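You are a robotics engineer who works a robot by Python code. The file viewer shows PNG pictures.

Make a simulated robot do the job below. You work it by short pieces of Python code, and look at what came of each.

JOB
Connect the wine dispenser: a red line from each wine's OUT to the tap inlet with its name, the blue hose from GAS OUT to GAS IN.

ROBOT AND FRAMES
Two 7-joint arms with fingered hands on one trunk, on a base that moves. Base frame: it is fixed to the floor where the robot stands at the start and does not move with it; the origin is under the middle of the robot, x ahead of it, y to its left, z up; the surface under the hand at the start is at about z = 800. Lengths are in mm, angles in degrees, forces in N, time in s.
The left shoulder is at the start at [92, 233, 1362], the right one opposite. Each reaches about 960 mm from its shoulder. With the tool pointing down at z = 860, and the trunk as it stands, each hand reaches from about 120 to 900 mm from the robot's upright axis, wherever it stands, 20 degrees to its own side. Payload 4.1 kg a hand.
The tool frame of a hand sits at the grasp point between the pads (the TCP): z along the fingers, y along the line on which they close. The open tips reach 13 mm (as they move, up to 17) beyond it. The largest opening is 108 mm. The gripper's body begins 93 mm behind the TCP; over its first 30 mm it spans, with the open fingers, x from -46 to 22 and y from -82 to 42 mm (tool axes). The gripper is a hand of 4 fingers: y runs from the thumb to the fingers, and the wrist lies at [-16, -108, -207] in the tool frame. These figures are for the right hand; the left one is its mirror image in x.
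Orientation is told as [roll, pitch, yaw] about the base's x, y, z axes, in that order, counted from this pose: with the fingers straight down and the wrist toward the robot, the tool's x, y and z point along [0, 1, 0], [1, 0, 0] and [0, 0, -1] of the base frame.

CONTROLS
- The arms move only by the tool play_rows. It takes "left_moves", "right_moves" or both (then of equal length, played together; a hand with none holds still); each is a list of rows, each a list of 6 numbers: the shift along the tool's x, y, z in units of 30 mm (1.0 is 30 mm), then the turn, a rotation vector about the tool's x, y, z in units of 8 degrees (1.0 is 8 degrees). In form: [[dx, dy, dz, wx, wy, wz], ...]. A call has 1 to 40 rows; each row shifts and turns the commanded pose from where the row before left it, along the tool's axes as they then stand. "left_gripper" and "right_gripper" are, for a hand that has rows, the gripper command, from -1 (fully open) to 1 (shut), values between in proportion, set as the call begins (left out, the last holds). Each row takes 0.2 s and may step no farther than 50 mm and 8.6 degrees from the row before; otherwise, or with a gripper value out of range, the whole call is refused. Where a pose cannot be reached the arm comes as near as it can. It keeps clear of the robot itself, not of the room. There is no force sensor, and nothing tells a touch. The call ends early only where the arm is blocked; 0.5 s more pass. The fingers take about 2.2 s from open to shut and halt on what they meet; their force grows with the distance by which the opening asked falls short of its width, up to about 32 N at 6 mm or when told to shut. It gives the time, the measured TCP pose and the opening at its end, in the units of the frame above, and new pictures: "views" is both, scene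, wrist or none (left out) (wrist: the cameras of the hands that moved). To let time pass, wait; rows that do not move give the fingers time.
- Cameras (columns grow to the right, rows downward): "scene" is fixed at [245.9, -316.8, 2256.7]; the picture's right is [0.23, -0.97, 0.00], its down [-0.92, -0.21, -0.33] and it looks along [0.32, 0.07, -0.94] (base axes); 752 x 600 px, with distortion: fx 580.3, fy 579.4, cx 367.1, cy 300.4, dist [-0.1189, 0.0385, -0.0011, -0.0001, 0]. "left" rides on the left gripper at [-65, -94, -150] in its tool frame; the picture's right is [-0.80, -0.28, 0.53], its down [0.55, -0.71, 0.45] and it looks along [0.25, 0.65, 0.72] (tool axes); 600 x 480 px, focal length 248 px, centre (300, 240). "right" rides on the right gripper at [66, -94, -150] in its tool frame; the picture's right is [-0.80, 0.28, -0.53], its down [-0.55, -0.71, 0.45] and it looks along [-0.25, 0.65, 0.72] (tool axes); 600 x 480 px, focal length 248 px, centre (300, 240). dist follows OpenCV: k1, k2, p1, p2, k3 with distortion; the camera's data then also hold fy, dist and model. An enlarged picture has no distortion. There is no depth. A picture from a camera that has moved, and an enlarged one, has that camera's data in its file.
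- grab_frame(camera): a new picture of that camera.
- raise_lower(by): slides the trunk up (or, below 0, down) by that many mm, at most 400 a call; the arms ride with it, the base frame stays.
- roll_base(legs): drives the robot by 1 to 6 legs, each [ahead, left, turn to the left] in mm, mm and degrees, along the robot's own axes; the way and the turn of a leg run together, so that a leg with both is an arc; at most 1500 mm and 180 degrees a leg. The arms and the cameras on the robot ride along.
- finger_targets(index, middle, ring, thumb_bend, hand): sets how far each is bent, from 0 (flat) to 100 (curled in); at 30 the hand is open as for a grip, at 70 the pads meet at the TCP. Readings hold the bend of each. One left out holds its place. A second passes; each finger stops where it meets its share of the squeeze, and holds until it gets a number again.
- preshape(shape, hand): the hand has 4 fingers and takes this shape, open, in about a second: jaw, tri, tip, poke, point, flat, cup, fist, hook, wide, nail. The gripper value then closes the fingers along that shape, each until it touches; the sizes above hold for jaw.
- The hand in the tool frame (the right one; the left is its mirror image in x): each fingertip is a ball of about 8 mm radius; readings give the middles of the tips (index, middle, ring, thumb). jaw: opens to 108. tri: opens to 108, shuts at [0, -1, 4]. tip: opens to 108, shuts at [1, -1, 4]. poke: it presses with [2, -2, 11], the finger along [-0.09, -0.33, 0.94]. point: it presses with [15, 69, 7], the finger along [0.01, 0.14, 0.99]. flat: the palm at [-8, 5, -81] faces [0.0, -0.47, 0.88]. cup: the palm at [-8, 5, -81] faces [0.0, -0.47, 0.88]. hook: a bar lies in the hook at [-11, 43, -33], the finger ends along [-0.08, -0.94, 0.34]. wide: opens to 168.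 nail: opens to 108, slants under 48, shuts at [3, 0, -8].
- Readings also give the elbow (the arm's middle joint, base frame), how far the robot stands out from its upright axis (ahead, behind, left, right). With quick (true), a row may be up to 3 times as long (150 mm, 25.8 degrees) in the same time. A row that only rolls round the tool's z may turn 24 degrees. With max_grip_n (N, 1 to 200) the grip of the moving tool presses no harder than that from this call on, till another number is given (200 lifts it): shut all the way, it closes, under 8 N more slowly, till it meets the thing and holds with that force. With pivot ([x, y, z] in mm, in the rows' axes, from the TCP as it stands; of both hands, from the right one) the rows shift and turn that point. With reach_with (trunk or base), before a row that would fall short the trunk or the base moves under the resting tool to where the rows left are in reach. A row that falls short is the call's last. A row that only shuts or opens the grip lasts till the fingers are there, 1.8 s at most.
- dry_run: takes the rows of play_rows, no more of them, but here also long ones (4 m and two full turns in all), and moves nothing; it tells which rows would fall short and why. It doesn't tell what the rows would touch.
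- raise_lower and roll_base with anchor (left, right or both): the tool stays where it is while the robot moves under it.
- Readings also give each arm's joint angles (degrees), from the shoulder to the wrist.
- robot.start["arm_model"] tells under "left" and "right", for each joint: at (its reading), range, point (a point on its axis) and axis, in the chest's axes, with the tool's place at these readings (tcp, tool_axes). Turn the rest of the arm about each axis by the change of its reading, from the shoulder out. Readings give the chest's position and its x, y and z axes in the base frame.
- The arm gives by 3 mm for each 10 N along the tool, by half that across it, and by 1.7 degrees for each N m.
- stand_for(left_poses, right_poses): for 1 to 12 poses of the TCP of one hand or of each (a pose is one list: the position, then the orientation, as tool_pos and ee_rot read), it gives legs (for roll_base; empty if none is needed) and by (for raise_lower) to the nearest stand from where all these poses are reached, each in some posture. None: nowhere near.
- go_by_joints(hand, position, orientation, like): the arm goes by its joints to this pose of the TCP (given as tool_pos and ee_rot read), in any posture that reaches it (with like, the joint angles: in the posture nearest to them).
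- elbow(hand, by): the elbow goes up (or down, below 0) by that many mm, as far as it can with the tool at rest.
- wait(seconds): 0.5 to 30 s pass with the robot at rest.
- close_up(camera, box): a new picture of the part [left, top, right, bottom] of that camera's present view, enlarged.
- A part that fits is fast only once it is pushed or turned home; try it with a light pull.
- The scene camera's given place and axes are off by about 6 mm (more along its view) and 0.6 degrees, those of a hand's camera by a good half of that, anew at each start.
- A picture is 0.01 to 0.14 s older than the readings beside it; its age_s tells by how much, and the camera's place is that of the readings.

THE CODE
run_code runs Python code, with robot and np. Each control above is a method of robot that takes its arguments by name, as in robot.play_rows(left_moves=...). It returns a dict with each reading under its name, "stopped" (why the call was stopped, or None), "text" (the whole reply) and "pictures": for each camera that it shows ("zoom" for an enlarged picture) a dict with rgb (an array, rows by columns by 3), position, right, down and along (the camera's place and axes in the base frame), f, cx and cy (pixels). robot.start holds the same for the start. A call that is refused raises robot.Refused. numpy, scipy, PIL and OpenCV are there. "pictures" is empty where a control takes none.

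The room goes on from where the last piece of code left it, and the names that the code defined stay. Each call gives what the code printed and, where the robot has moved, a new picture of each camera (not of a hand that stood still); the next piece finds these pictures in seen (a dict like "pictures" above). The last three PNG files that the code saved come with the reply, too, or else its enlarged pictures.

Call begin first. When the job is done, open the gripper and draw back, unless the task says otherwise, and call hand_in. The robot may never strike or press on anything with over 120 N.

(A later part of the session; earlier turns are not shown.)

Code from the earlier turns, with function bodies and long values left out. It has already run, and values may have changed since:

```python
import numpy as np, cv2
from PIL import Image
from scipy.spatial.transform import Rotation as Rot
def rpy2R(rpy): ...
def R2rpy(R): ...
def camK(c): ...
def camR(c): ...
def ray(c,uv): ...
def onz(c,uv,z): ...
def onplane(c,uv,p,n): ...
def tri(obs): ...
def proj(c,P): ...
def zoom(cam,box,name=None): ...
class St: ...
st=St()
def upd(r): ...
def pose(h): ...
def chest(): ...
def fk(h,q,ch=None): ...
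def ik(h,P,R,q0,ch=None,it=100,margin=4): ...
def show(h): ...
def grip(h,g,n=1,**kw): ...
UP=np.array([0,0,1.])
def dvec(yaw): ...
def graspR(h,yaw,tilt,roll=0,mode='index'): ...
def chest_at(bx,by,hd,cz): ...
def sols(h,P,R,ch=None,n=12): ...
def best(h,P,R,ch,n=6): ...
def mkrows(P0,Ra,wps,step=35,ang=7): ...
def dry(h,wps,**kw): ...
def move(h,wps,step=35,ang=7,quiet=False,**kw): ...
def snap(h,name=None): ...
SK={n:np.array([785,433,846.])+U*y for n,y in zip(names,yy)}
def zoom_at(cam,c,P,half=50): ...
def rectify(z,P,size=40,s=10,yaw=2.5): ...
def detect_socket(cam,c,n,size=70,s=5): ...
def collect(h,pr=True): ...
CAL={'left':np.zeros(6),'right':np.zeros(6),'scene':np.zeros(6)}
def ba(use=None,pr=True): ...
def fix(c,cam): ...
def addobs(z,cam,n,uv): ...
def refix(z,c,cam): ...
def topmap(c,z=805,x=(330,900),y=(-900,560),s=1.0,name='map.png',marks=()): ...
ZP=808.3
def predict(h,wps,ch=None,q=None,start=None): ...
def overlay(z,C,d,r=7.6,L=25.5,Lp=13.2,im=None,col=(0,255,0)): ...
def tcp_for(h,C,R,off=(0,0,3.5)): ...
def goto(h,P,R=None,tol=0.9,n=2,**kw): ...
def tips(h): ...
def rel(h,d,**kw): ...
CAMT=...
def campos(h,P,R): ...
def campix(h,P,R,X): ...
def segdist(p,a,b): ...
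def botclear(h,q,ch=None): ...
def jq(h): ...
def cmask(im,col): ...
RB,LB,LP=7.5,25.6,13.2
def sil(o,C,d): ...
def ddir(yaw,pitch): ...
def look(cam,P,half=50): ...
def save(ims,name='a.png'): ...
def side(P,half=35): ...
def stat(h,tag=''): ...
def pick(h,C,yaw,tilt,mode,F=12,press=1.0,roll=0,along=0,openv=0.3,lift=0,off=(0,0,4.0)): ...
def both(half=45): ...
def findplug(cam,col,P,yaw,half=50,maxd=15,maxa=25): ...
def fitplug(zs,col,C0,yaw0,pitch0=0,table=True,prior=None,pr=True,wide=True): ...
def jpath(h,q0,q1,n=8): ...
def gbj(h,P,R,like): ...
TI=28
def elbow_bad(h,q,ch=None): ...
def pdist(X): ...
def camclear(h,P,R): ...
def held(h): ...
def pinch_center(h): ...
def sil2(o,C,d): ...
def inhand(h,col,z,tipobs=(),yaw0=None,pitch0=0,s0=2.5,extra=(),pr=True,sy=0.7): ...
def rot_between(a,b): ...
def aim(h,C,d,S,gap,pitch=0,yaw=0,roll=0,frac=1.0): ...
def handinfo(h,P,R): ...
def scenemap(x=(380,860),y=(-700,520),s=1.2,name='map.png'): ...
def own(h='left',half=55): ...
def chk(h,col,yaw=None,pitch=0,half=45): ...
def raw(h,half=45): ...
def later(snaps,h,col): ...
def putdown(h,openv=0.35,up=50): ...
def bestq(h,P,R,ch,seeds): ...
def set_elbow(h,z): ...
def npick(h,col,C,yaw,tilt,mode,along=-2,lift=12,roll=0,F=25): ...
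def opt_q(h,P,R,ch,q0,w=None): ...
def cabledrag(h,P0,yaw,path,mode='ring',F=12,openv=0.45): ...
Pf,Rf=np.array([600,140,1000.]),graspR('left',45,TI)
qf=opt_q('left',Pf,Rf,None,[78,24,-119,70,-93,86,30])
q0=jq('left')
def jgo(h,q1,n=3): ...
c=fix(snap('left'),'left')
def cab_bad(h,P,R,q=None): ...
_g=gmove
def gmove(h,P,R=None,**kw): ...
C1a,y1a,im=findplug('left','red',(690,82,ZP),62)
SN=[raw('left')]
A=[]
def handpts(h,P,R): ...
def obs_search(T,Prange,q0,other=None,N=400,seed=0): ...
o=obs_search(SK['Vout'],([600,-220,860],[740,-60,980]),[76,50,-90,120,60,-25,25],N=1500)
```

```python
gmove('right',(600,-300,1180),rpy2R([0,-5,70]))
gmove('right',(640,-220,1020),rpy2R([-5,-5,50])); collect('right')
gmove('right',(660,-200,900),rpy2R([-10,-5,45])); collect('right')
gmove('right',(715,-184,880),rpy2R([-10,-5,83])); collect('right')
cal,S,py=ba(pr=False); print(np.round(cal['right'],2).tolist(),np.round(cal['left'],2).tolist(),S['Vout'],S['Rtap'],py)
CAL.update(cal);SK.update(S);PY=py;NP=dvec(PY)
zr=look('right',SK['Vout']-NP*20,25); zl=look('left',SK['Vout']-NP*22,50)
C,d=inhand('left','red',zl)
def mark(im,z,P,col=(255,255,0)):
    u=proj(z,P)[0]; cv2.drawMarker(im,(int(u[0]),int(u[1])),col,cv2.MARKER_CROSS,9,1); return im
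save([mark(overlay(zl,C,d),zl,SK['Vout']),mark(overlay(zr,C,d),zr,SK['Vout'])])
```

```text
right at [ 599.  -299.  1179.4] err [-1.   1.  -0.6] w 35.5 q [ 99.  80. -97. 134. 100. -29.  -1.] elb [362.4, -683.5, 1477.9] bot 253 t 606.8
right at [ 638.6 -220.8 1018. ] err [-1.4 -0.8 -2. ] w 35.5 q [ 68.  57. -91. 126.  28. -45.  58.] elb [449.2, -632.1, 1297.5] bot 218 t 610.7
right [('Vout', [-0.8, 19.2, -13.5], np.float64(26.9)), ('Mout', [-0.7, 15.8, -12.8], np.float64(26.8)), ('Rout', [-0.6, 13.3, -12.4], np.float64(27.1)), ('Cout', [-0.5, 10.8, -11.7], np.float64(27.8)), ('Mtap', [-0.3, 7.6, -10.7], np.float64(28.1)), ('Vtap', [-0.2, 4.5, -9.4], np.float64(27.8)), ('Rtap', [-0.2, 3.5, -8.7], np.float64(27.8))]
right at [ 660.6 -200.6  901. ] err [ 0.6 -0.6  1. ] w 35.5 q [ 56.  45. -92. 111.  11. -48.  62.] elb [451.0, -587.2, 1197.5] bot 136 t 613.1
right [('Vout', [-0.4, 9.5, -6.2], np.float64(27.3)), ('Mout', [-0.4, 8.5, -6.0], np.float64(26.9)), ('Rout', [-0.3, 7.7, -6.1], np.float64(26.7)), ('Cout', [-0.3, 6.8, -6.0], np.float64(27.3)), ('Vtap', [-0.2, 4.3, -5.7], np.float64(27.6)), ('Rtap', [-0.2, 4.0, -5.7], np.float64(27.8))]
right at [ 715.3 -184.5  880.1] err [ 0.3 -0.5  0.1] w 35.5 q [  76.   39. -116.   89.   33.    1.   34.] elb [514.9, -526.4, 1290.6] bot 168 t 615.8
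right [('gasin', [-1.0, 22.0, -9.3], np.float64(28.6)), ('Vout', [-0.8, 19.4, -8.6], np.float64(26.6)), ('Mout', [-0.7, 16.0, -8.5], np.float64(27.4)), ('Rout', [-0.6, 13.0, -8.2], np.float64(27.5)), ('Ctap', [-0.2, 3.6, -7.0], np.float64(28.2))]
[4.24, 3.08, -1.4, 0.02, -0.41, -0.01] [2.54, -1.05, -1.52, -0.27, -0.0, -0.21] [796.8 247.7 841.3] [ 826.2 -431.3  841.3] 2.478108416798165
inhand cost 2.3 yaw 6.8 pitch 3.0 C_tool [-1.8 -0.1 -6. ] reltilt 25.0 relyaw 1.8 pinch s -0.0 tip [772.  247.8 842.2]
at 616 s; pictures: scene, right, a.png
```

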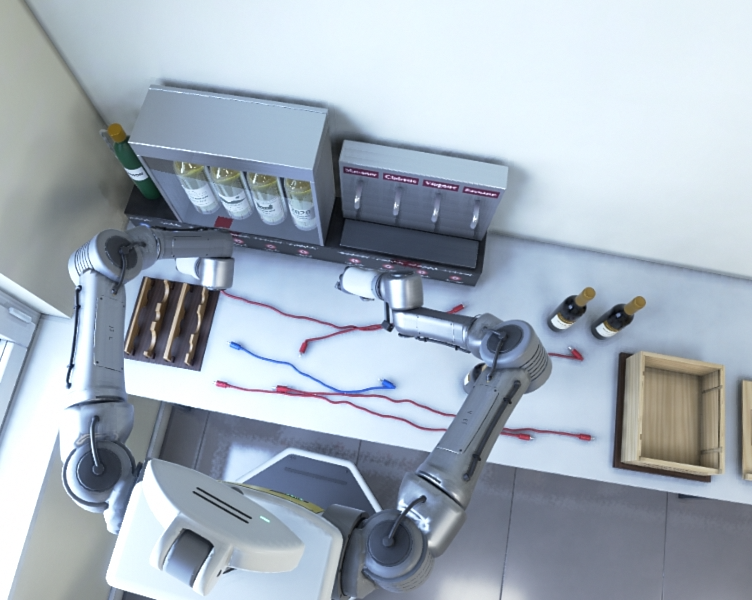

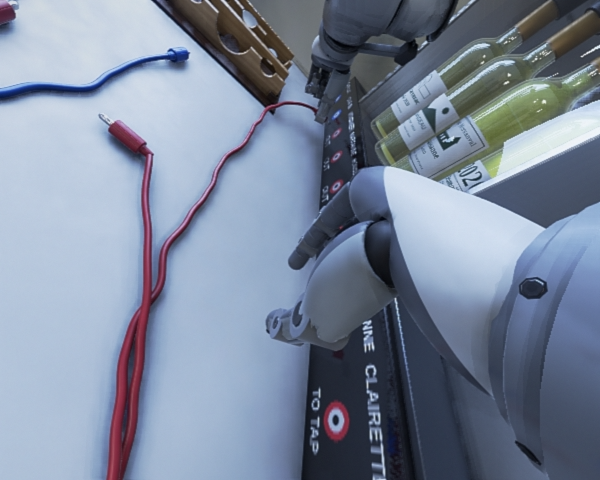

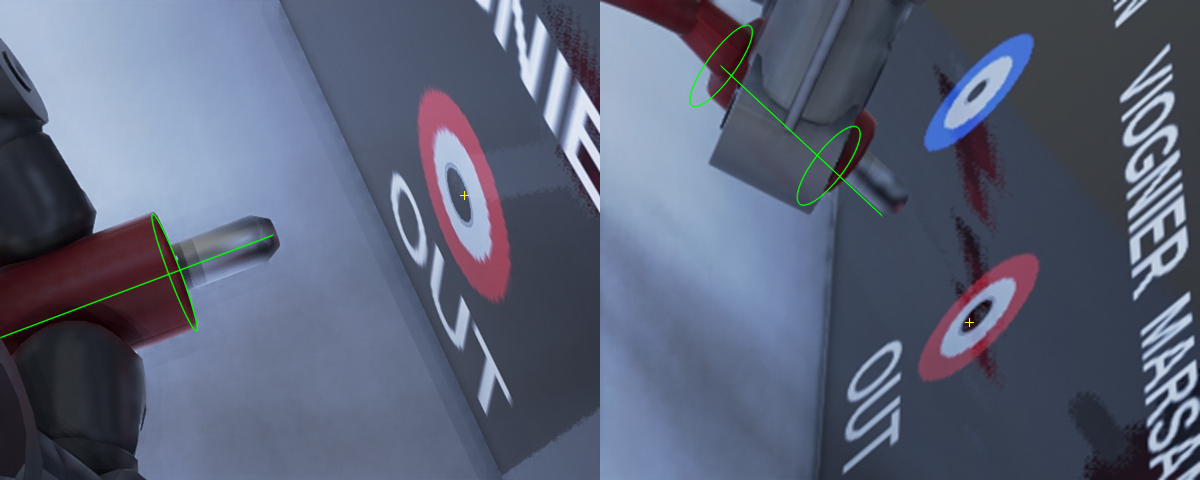

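```python
def ring_center(z,n,size=70,s=5):
    im,pts=rectify(z,SK[n],size,s,PY); f=cv2.GaussianBlur(im,(0,0),1.2).astype(float)
    g=(f[...,2]-f[...,0]) if n.startswith('gas') else (f[...,0]-f[...,1])
    m=np.clip((g-30)/30,0,1)*np.clip((f.max(-1)-90)/30,0,1); w=np.clip((f.min(-1)-110)/40,0,1)
    r=np.hypot(*np.meshgrid(np.arange(-90,91),np.arange(-90,91)))/s
    k1=((r>9.2)&(r<13.5))*1.-((r>13.8)&(r<17))*0.8-((r>4.5)&(r<8.2))*1.
    k2=((r>4.2)&(r<8.4))*1.-((r>9)&(r<13))*.6
    sc=cv2.filter2D(m,-1,k1)+cv2.filter2D(w,-1,k2); sc=cv2.GaussianBlur(sc,(0,0),2)
    iy,ix=np.unravel_index(sc.argmax(),sc.shape); return pts[iy,ix],sc.max()/(k1.clip(0).sum()+k2.clip(0).sum())
def align(z,n):
    Q,q=ring_center(z,n); v=Q-z['position']; v/=np.linalg.norm(v); e=SK[n]-Q; e=e-v*(e@v)
    print('  align',e,'q %.2f'%q); z=dict(z)
    if q>0.35: z['position']=z['position']+e
    return z
def rrel(h,dP,dR=None,pivot=None,n=None,**kw):
    P,R=pose(h); dP=np.array(dP,float); dR=np.eye(3) if dR is None else dR
    pv=P if pivot is None else np.array(pivot)
    P1=pv+dP+dR@(P-pv)
    rows=mkrows(P,R,[(P1,dR@R)],step=8,ang=3)
    r=upd(robot.play_rows(**{h+'_moves':rows},**kw))
    if r['stopped']: print('STOPPED',r['stopped'])
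def sockrel(T,n):
    e=np.array(T)-SK[n]; return np.array([-e@NP,e@np.cross(UP,NP),e[2]])
def two(n,gap=10,hl='left',ho='right',halfo=22):
    zl=align(look(hl,SK[n]-NP*(gap+8),50),n); zr=align(look(ho,SK[n]-NP*(gap+3),halfo),n); return zl,zr
zl=align(zl,'Vout');zr=align(zr,'Vout')
C,d=inhand('left','red',zl,tipobs=[(zl,(278,238)),(zr,(303,205))]); T=C+d*(LB/2+LP); print('gap,left,up',sockrel(T,'Vout'))
rrel('left',SK['Vout']-NP*10-T,rot_between(d,NP),pivot=T)
zl,zr=two('Vout'); C,d=inhand('left','red',zl); print(sockrel(C+d*(LB/2+LP),'Vout'))
save([mark(overlay(zl,C,d),zl,SK['Vout']),mark(overlay(zr,C,d),zr,SK['Vout'])])
```

```text
align [ 0.3 -0.2  0. ] q 0.93
  align [-0.3 -0.4 -1.6] q 0.84
inhand cost 3.3 yaw 1.0 pitch 10.9 C_tool [-1.9  0.2 -5.2] reltilt 17.1 relyaw -4.0 pinch s -0.1 tip [772.3 245.5 845.1]
gap,left,up [24.6 -1.2  3.8]
  align [1.3 0.3 0.2] q 0.12
  align [-0.  -0.3 -1.1] q 0.20
inhand cost 4.9 yaw 11.0 pitch -11.0 C_tool [-2.6  0.2 -4. ] reltilt 28.2 relyaw 4.7 pinch s -2.3 tip [786.  248.5 837.3]
[10.7  1.2 -4. ]
at 617 s; pictures: scene, left, a.png
```

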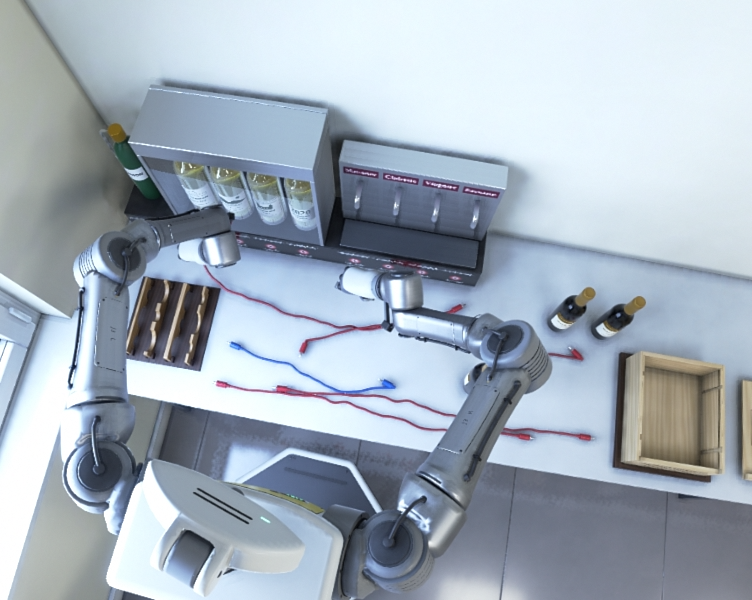

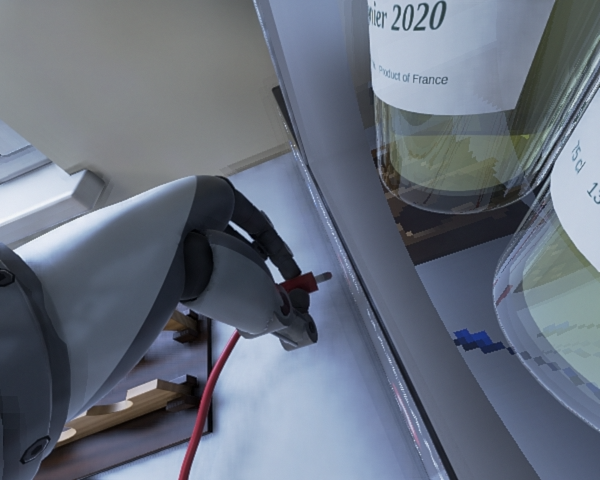

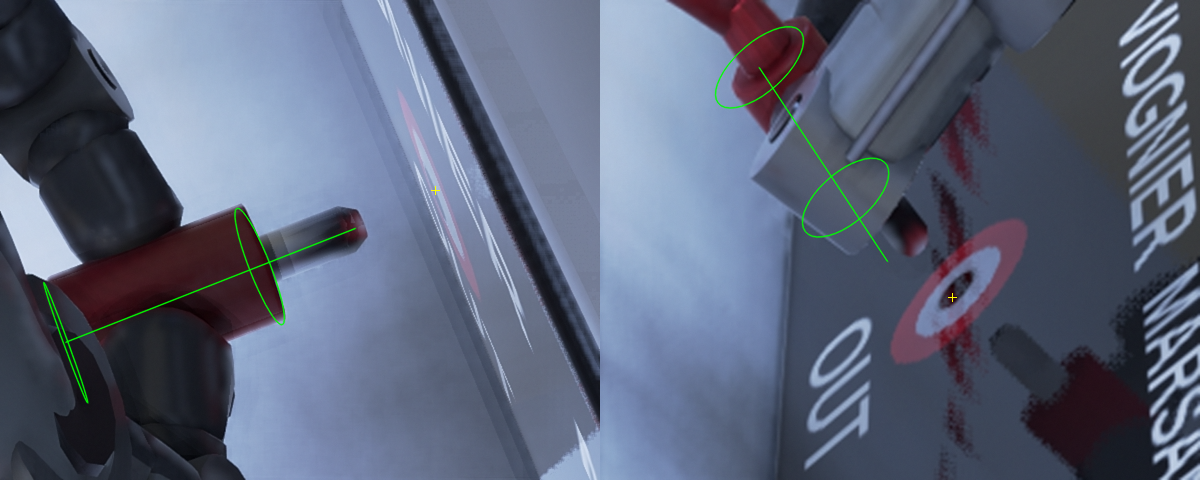

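```python
P,R=pose('left'); print('cam dist',pdist(P+R@CAMT['left'][0])); handinfo('left',P,R)
Rt=graspR('left',0,29); Tt=P+R@np.array([-23,1,7.])
rrel('left',-NP*3,Rt@R.T,pivot=Tt); handinfo('left',*pose('left'))
zl,zr=two('Vout',13,halfo=30)
save([mark(zl['rgb'].copy(),zl,SK['Vout']),mark(zr['rgb'].copy(),zr,SK['Vout'])]); stat('left')
```

```text
cam dist 13.41119816202887
  tilt 17.1 yaw 3.7 roll 0.4 {'cam': ([788.0, 151.0, 999.0], 13), 'pip': ([756.0, 289.0, 853.0], 39), 'mcp': ([745.0, 276.0, 905.0], 51), 'wrist': ([695.0, 126.0, 1030.0], 107)}
  tilt 29.2 yaw -2.1 roll 0.0 {'cam': ([741.0, 151.0, 998.0], 60), 'pip': ([755.0, 291.0, 850.0], 40), 'mcp': ([732.0, 280.0, 899.0], 64), 'wrist': ([643.0, 136.0, 1008.0], 159)}
  align [-0.1  0.6  0.3] q 0.91
  align [-0.  -0.3 -1.1] q 0.53
 t 619.6 pos [757.2 245.  834.9] w 10.3 idx [-1.5 12.7 -7.6] mid [  8.9  -3.6 -63.3] thb [ -1.8 -12.3  -8.6] bend [72.0, 100.0, 100.0, 29.0]
at 620 s; pictures: scene, left, a.png
```

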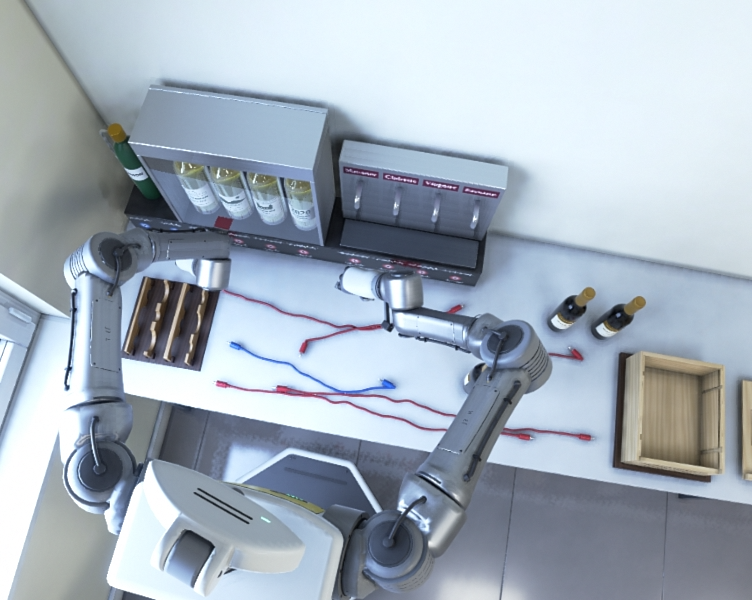

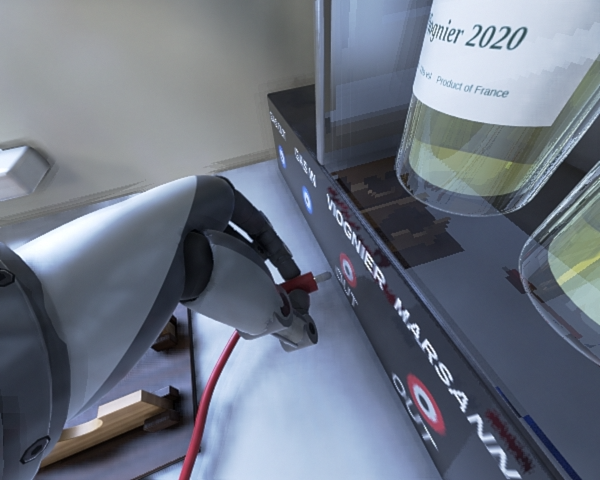

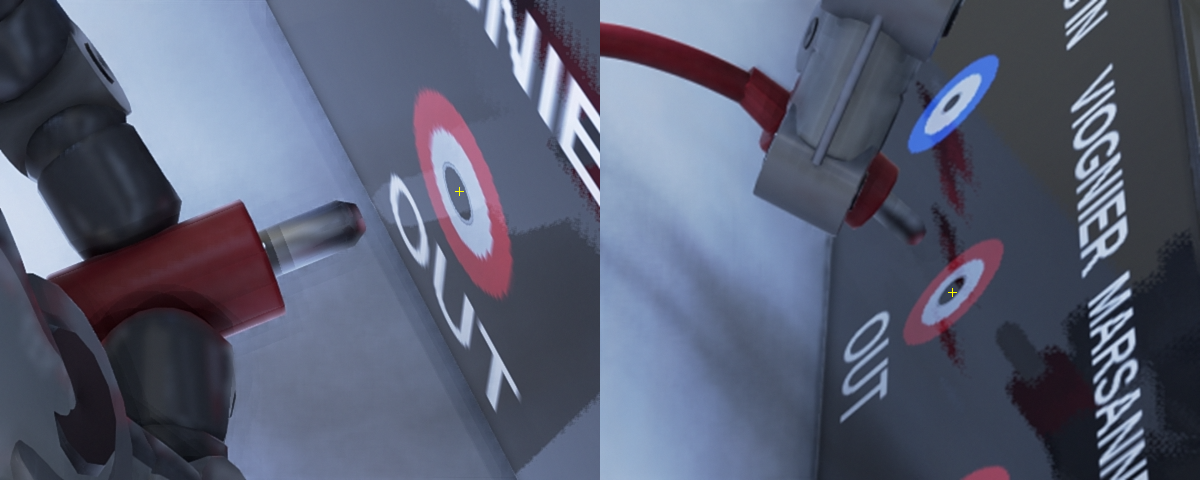

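```python
T,e=tri([(zl,(361,221)),(zr,(321,238))]); print('tip',sockrel(T,'Vout'),e)
def plane_n(z,a,b):
    n=np.cross(ray(z,a)[1],ray(z,b)[1]); return n/np.linalg.norm(n)
n1=plane_n(zl,(361,221),(262,256)); n2=plane_n(zr,(321,238),(148,88)); d=np.cross(n1,n2); d/=np.linalg.norm(d); d*=np.sign(d@NP)
print('yaw',np.degrees(np.arctan2(d[1],d[0])),'pitch',np.degrees(np.arcsin(d[2])))
P,R=pose('left'); C=T-d*(LB/2+LP); print('C_tool',R.T@(C-P),'d_tool',np.round(R.T@d,2).tolist())
C2,d2=inhand('left','red',zl,tipobs=[(zl,(361,221)),(zr,(321,238))],sy=4)
save([mark(overlay(zl,C,d),zl,SK['Vout']),mark(overlay(zr,C,d),zr,SK['Vout'])])
```

```text
tip [14.1 -1.4  3.2] [0.0, 0.0]
yaw -1.1325114644853302 pitch 7.654437900986878
C_tool [-2.9  1.2 -5.4] d_tool [-0.93, -0.03, 0.37]
inhand cost 3.0 yaw 4.3 pitch 3.4 C_tool [-3.7 -1.2 -7.1] reltilt 25.8 relyaw 3.9 pinch s -2.2 tip [782.9 245.8 844.5]
at 620 s; pictures: a.png
```

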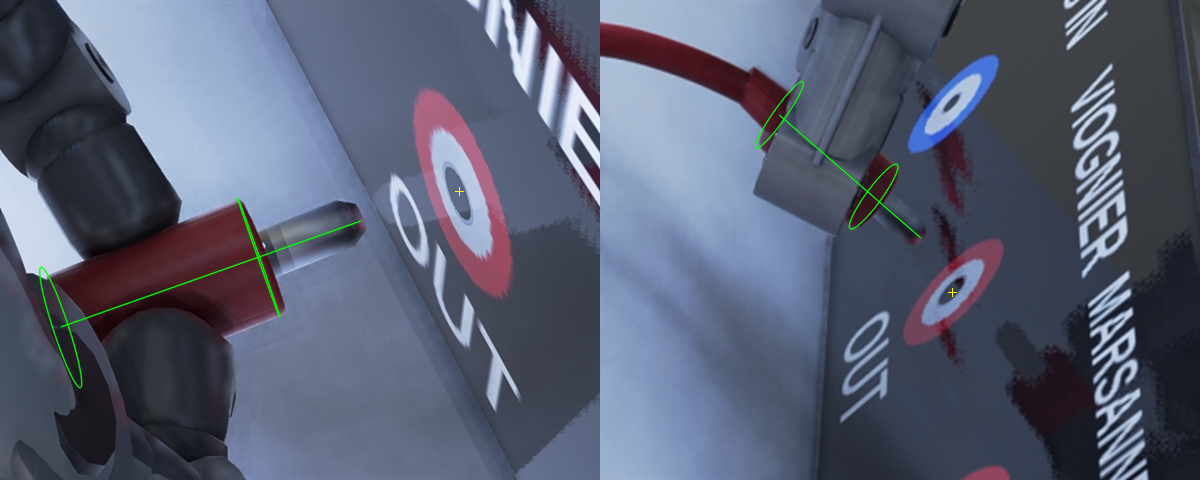

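```python
LAT=np.cross(UP,NP)
def srel(h,f=0,l=0,u=0,**kw): rrel(h,NP*f+LAT*l+UP*u,**kw)
srel('left',12,1.4,-3.2,dR=Rot.from_rotvec(LAT*np.radians(2)).as_matrix(),pivot=T)
def view2(n,gap=3,hl='left',ho='right',halfo=20):
    zl,zr=two(n,gap,hl,ho,halfo)
    ims=[]
    for z in(zl,zr):
        im=z['rgb'].copy(); cv2.line(im,tuple(np.int32(proj(z,SK[n]-NP*22)[0])),tuple(np.int32(proj(z,SK[n])[0])),(0,255,0),1); ims.append(mark(im,z,SK[n]))
    save(ims); return zl,zr
zl,zr=view2('Vout')
```

```text
align [-0.1 -0.5 -0.3] q 0.33
  align [ 0.2 -0.5 -1.2] q 0.31
at 621 s; pictures: scene, left, a.png
```

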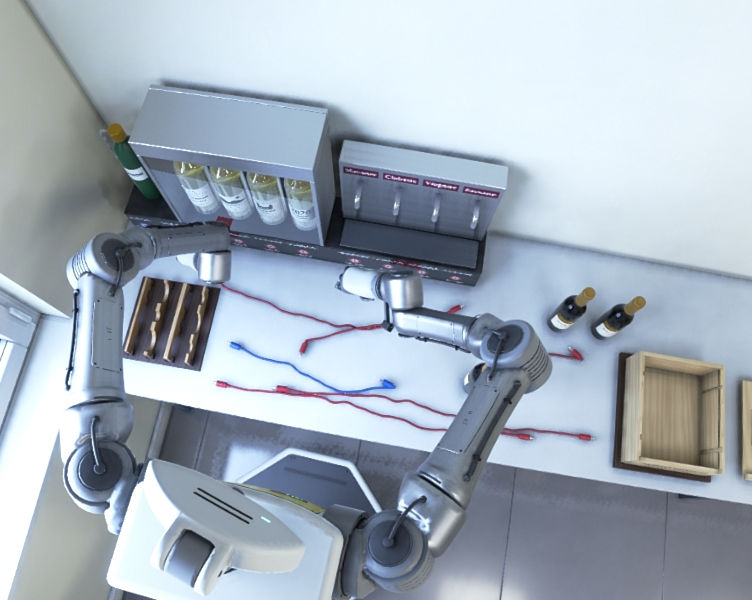

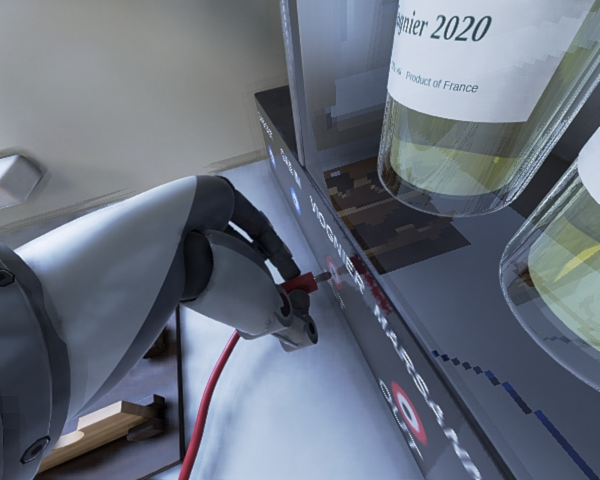

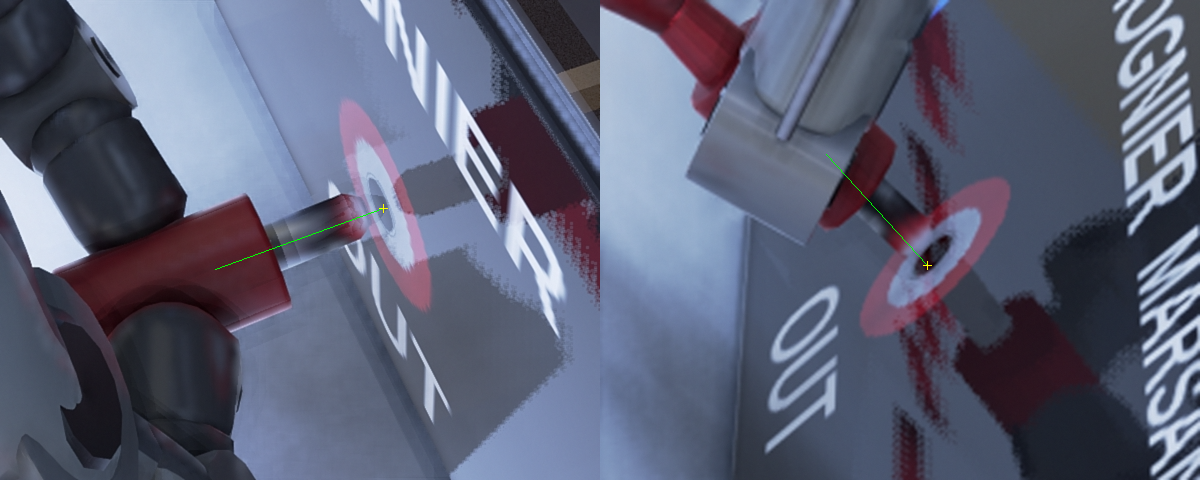

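```python
def pics(n,hl='left',ho='right',halfo=22):
    a=look(hl,SK[n]-NP*12,50)['rgb']; b=look(ho,SK[n]-NP*8,halfo)['rgb'] if ho else a*0
    return np.vstack([cv2.resize(a,(450,360)),cv2.resize(b,(450,360))])
G=[]
for f in (8,6,3):
    srel('left',f); print(sockrel(pose('left')[0],'Vout'),held('left'),st.r['left_grip_width']); G.append(pics('Vout'))
save(G)
```

```text
[22.   0.8 -8.7] 25.200000000000003 10.2
[19.3  2.6 -9.4] 23.9 10.8
[19.4  1.8 -9. ] 23.9 11.2
at 623 s; pictures: scene, left, a.png
```

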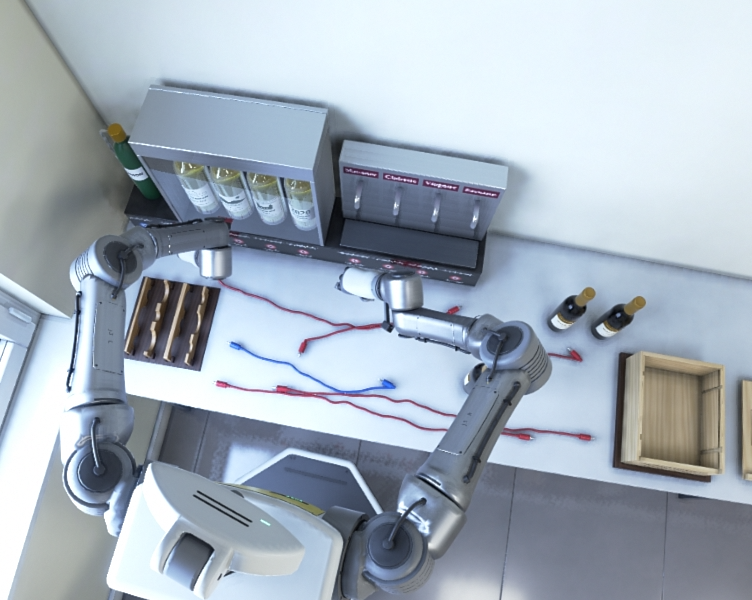

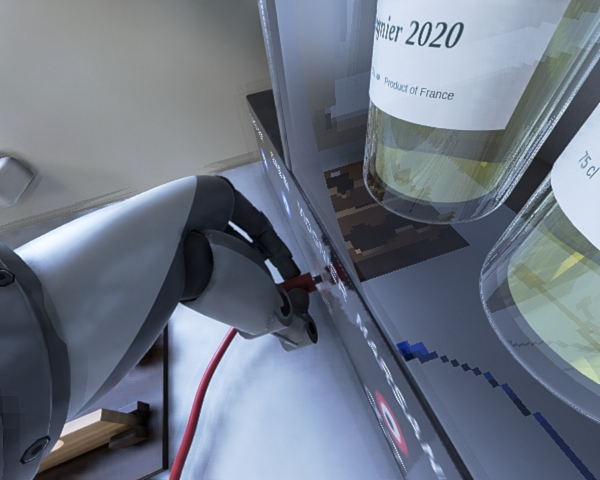

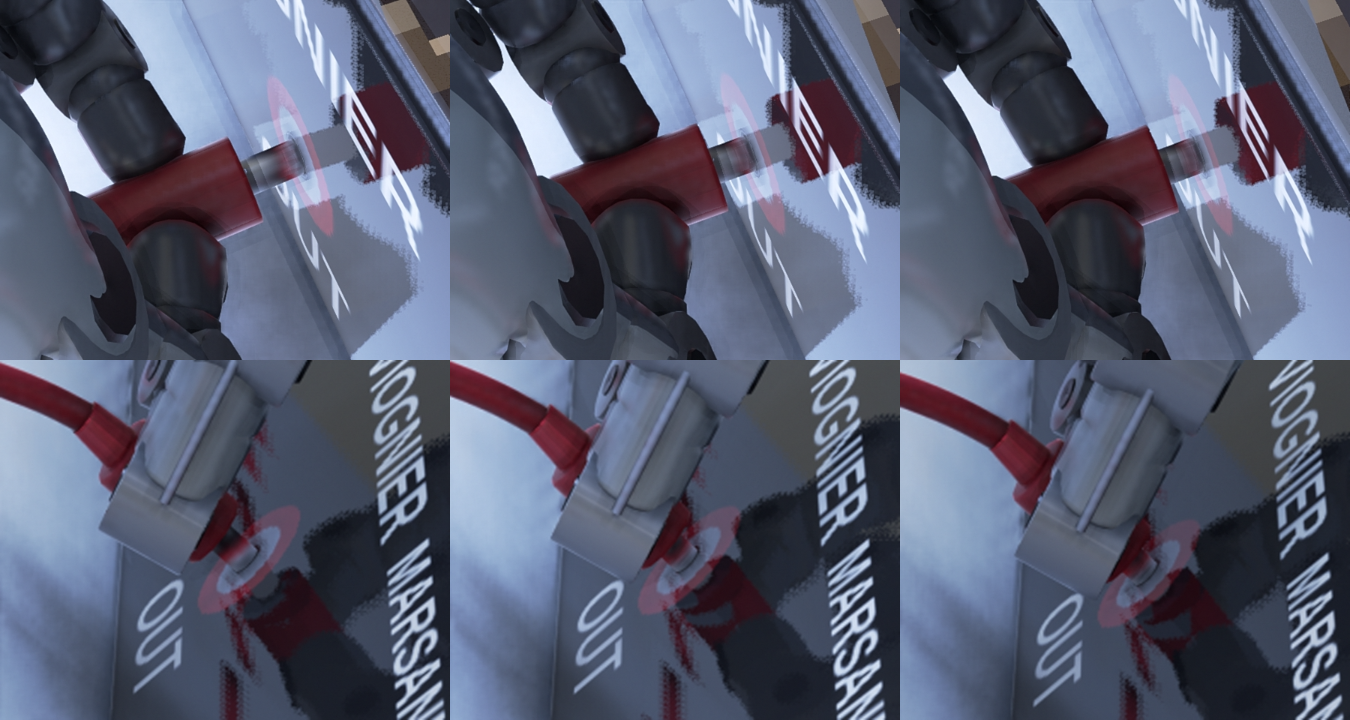

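```python
stat('left'); handinfo('left',*pose('left')); print(st.r['left_ee_rot'],jq('left'))
p,r,pts,_=fk('left',jq('left')); print([round(pdist(x)) for x in pts[3:]])
a=look('right',SK['Vout']+[-30,-50,110],75)['rgb']; b=zoom('left',[200,150,400,350])['rgb']
save([a,cv2.resize(b,(480,480))])
```

```text
t 622.7 pos [777.4 248.6 832.3] w 11.2 idx [-3.3 12.  -7.9] mid [  8.9  -3.6 -63.3] thb [ -2.7 -11.9 -10. ] bend [73.0, 100.0, 100.0, 29.0]
  tilt 27.1 yaw -2.3 roll -0.2 {'cam': ([767.0, 155.0, 996.0], 34), 'pip': ([776.0, 295.0, 847.0], 19), 'mcp': ([754.0, 284.0, 897.0], 41), 'wrist': ([669.0, 141.0, 1010.0], 132)}
[-27.1, 0.2, 90.2] [  76.7   40.2 -122.5   64.5 -123.3   56.5  -10.4]
[287, 205, 136, 114]
at 623 s; pictures: a.png
```

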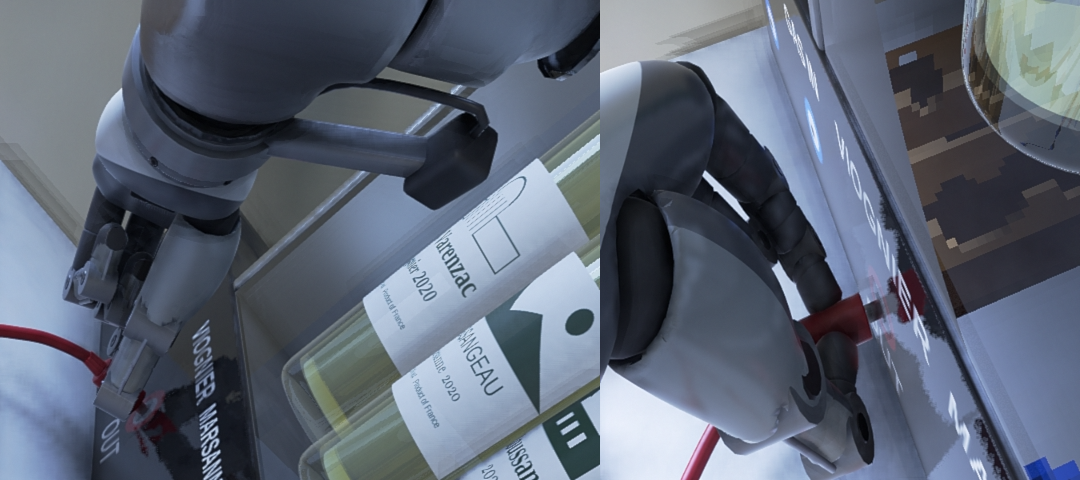

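```python
p,r,pts,axs=fk('left',jq('left')); print('j6 pt',pts[5],'axis',np.round(axs[5],2).tolist(),'j5 axis',np.round(axs[4],2).tolist())
za_=look('right',pts[5]+[70,0,30],90); zb_=look('scene',pts[5]+[40,0,0],62)
ims=[]
for z in(za_,zb_):
    im=z['rgb'].copy()
    for s in(-100,-50,0,50,100): mark(im,z,pts[5]+axs[5]*s,(0,255,0) if s else (255,0,0))
    ims.append(cv2.resize(im,(600,480)))
save(ims)
srel('left',-5); print(sockrel(pose('left')[0],'Vout'))
```

```text
j6 pt [ 665.5  141.5 1010.2] axis [0.82, 0.15, 0.55] j5 axis [-0.56, 0.32, 0.76]
[19.8  1.7 -9.1]
at 623 s; pictures: scene, a.png
```

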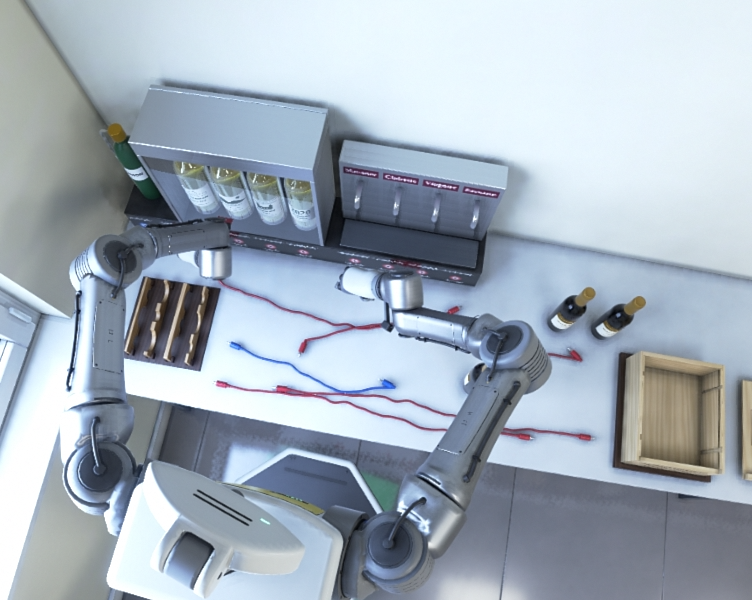

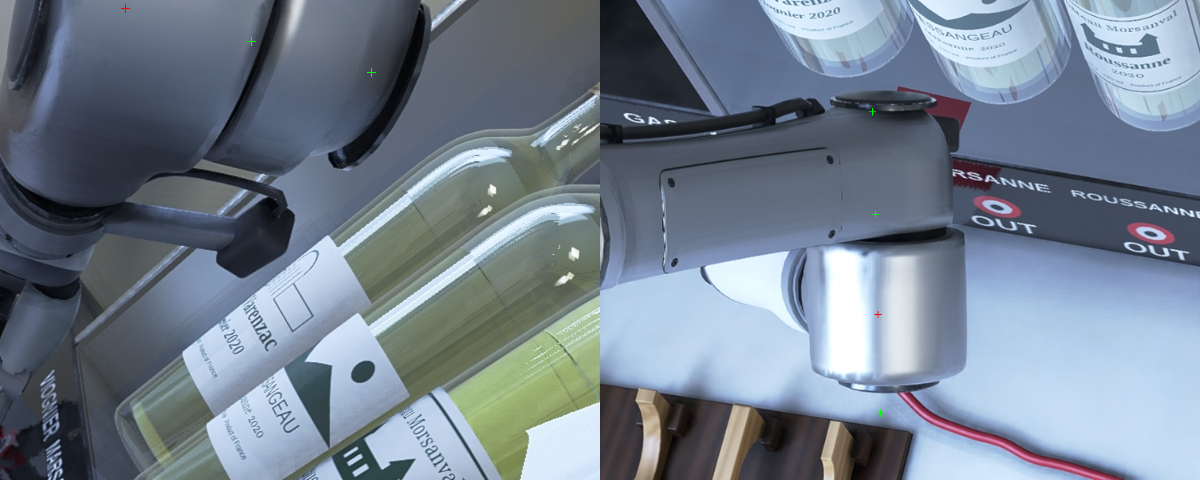

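```python
RSH=np.array([0.,-0.35,-1.2])
def shifted(z,e): z=dict(z); z['position']=z['position']+e; return z
def ideal(n,depth,ho='right',sh=RSH,halfo=22,hl='left'):
    Ci=SK[n]+NP*(depth-LP-LB/2); ims=[]
    for cam,half in((hl,50),(ho,halfo)):
        if cam is None: continue
        z=look(cam,SK[n]-NP*18,half); z=shifted(z,sh) if cam==ho else z
        im=overlay(z,Ci,NP); cv2.line(im,tuple(np.int32(proj(z,SK[n]-NP*55)[0])),tuple(np.int32(proj(z,SK[n])[0])),(0,255,255),1)
        ims.append(cv2.resize(mark(im,z,SK[n]),(600,480)))
    return ims
save(ideal('Vout',6.2)); stat('left')
```

```text
t 623.2 pos [777.  248.5 832.2] w 11.2 idx [-3.3 12.  -7.9] mid [  8.9  -3.6 -63.3] thb [ -2.7 -11.9 -10. ] bend [73.0, 100.0, 100.0, 29.0]
at 623 s; pictures: a.png
```

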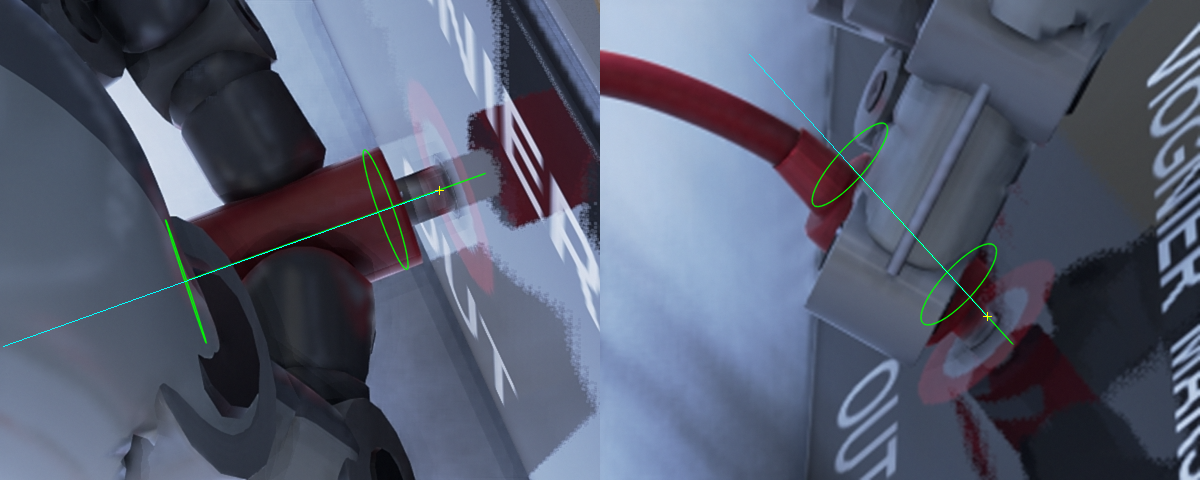

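```python
srel('left',0,-0.7,4); print(sockrel(pose('left')[0],'Vout'))
i1=ideal('Vout',6.2)
srel('left',4); print(sockrel(pose('left')[0],'Vout'))
srel('left',3); print(sockrel(pose('left')[0],'Vout')); stat('left')
i2=ideal('Vout',13.2)
Image.fromarray(np.vstack([np.hstack(i1),np.hstack(i2)])).save('a.png')
```

```text
[17.2  0.5 -7.1]
[16.6  0.8 -5.7]
[13.   1.5 -6.9]
 t 625.1 pos [783.8 248.6 834.4] w 10.8 idx [-3.3 12.  -7.9] mid [  8.9  -3.6 -63.3] thb [ -2.7 -11.9 -10. ] bend [73.0, 100.0, 100.0, 29.0]
at 625 s; pictures: scene, left, a.png
```

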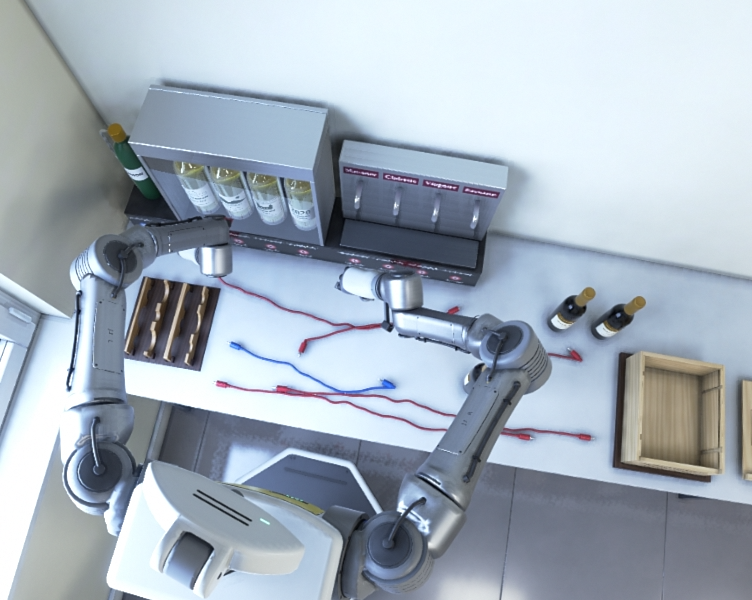

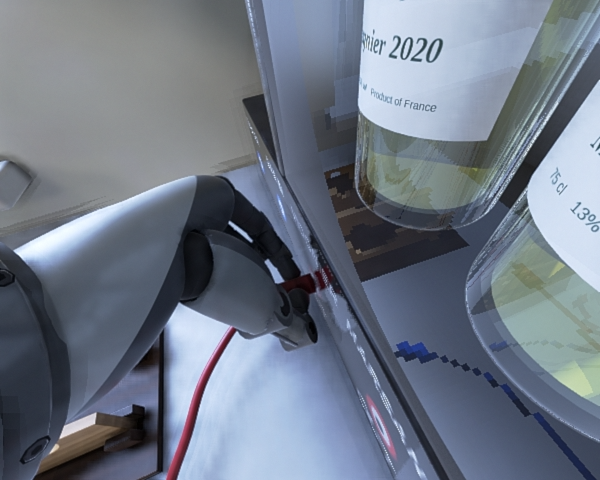

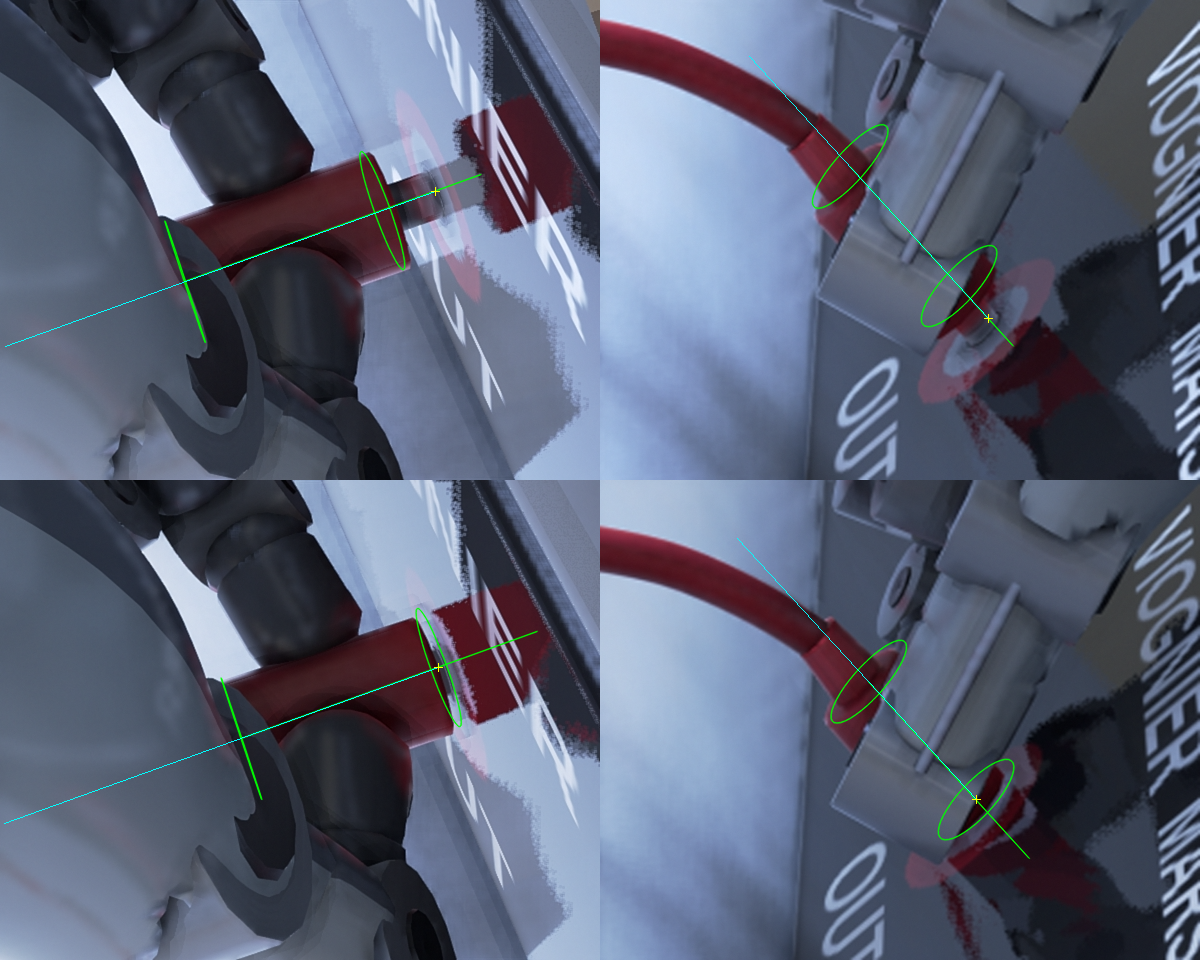

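```python
srel('left',3); print('pushed',sockrel(pose('left')[0],'Vout')); i1=ideal('Vout',13.2)
srel('left',-4); print('neutral',sockrel(pose('left')[0],'Vout'))
srel('left',-1.5); print('pull',sockrel(pose('left')[0],'Vout')); stat('left')
i2=ideal('Vout',13.2)
Image.fromarray(np.vstack([np.hstack(i1),np.hstack(i2)])).save('a.png')
```

```text
pushed [12.3  1.8 -6.9]
neutral [12.8  1.7 -7.1]
pull [12.4  0.2 -6.6]
 t 626.6 pos [784.4 247.4 834.7] w 10.5 idx [-3.3 12.  -7.9] mid [  8.9  -3.6 -63.3] thb [ -2.7 -11.9 -10. ] bend [73.0, 100.0, 100.0, 29.0]
at 627 s; pictures: scene, a.png
```

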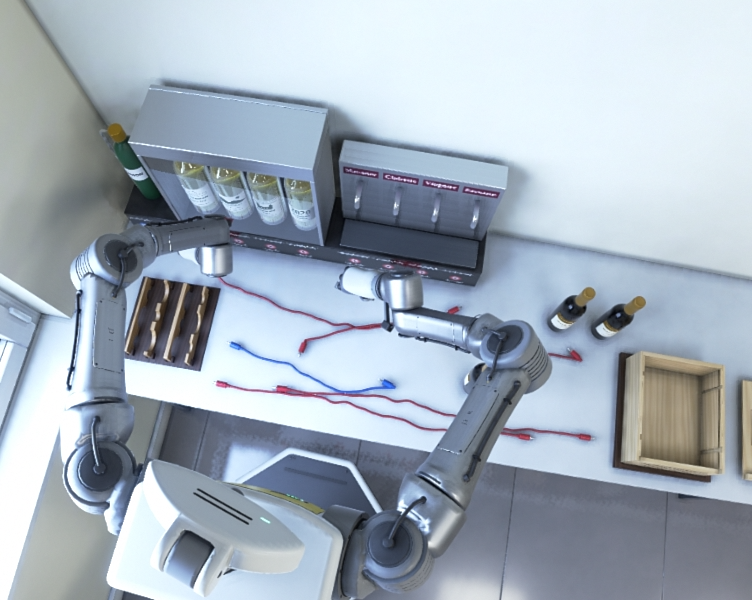

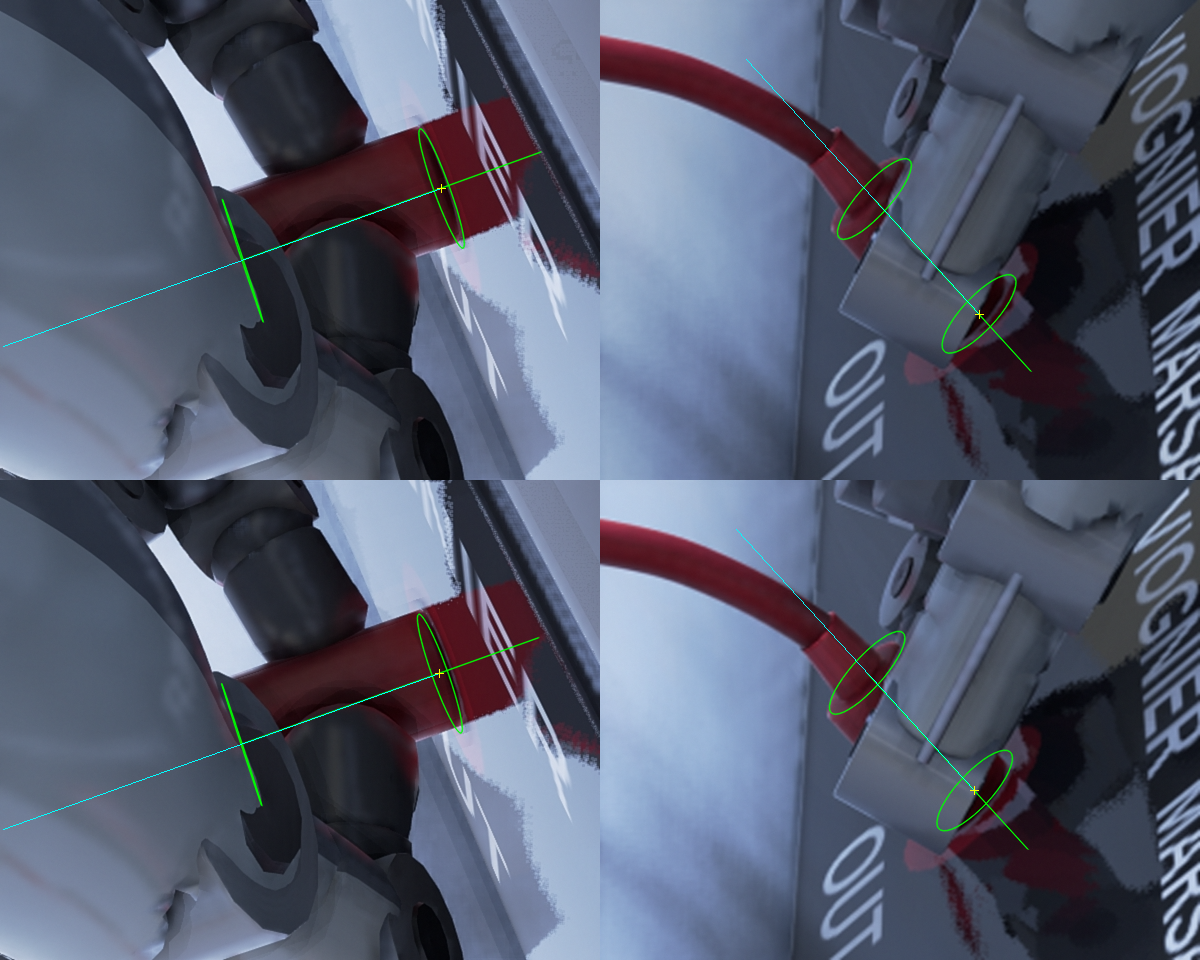

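```python
srel('left',1.5)
def release(h):
    grip(h,0.35,n=8); srel(h,-12,0,10); srel(h,-25,0,40)
release('left')
a=look('left',SK['Vout']-NP*15,40); b=shifted(look('right',SK['Vout']-NP*15,22),RSH)
Ci=SK['Vout']-NP*LB/2
save([a['rgb'],b['rgb']])
C,y,p=fitplug([a,b],'red',Ci,2.5,0,table=False,wide=False); print(sockrel(C,'Vout'))
```

```text
fit [784.9 248.2 839.8] yaw 4.9 pitch -1.1 inl 0.62
[11.9  1.  -1.5]
at 633 s; pictures: scene, left, a.png
```

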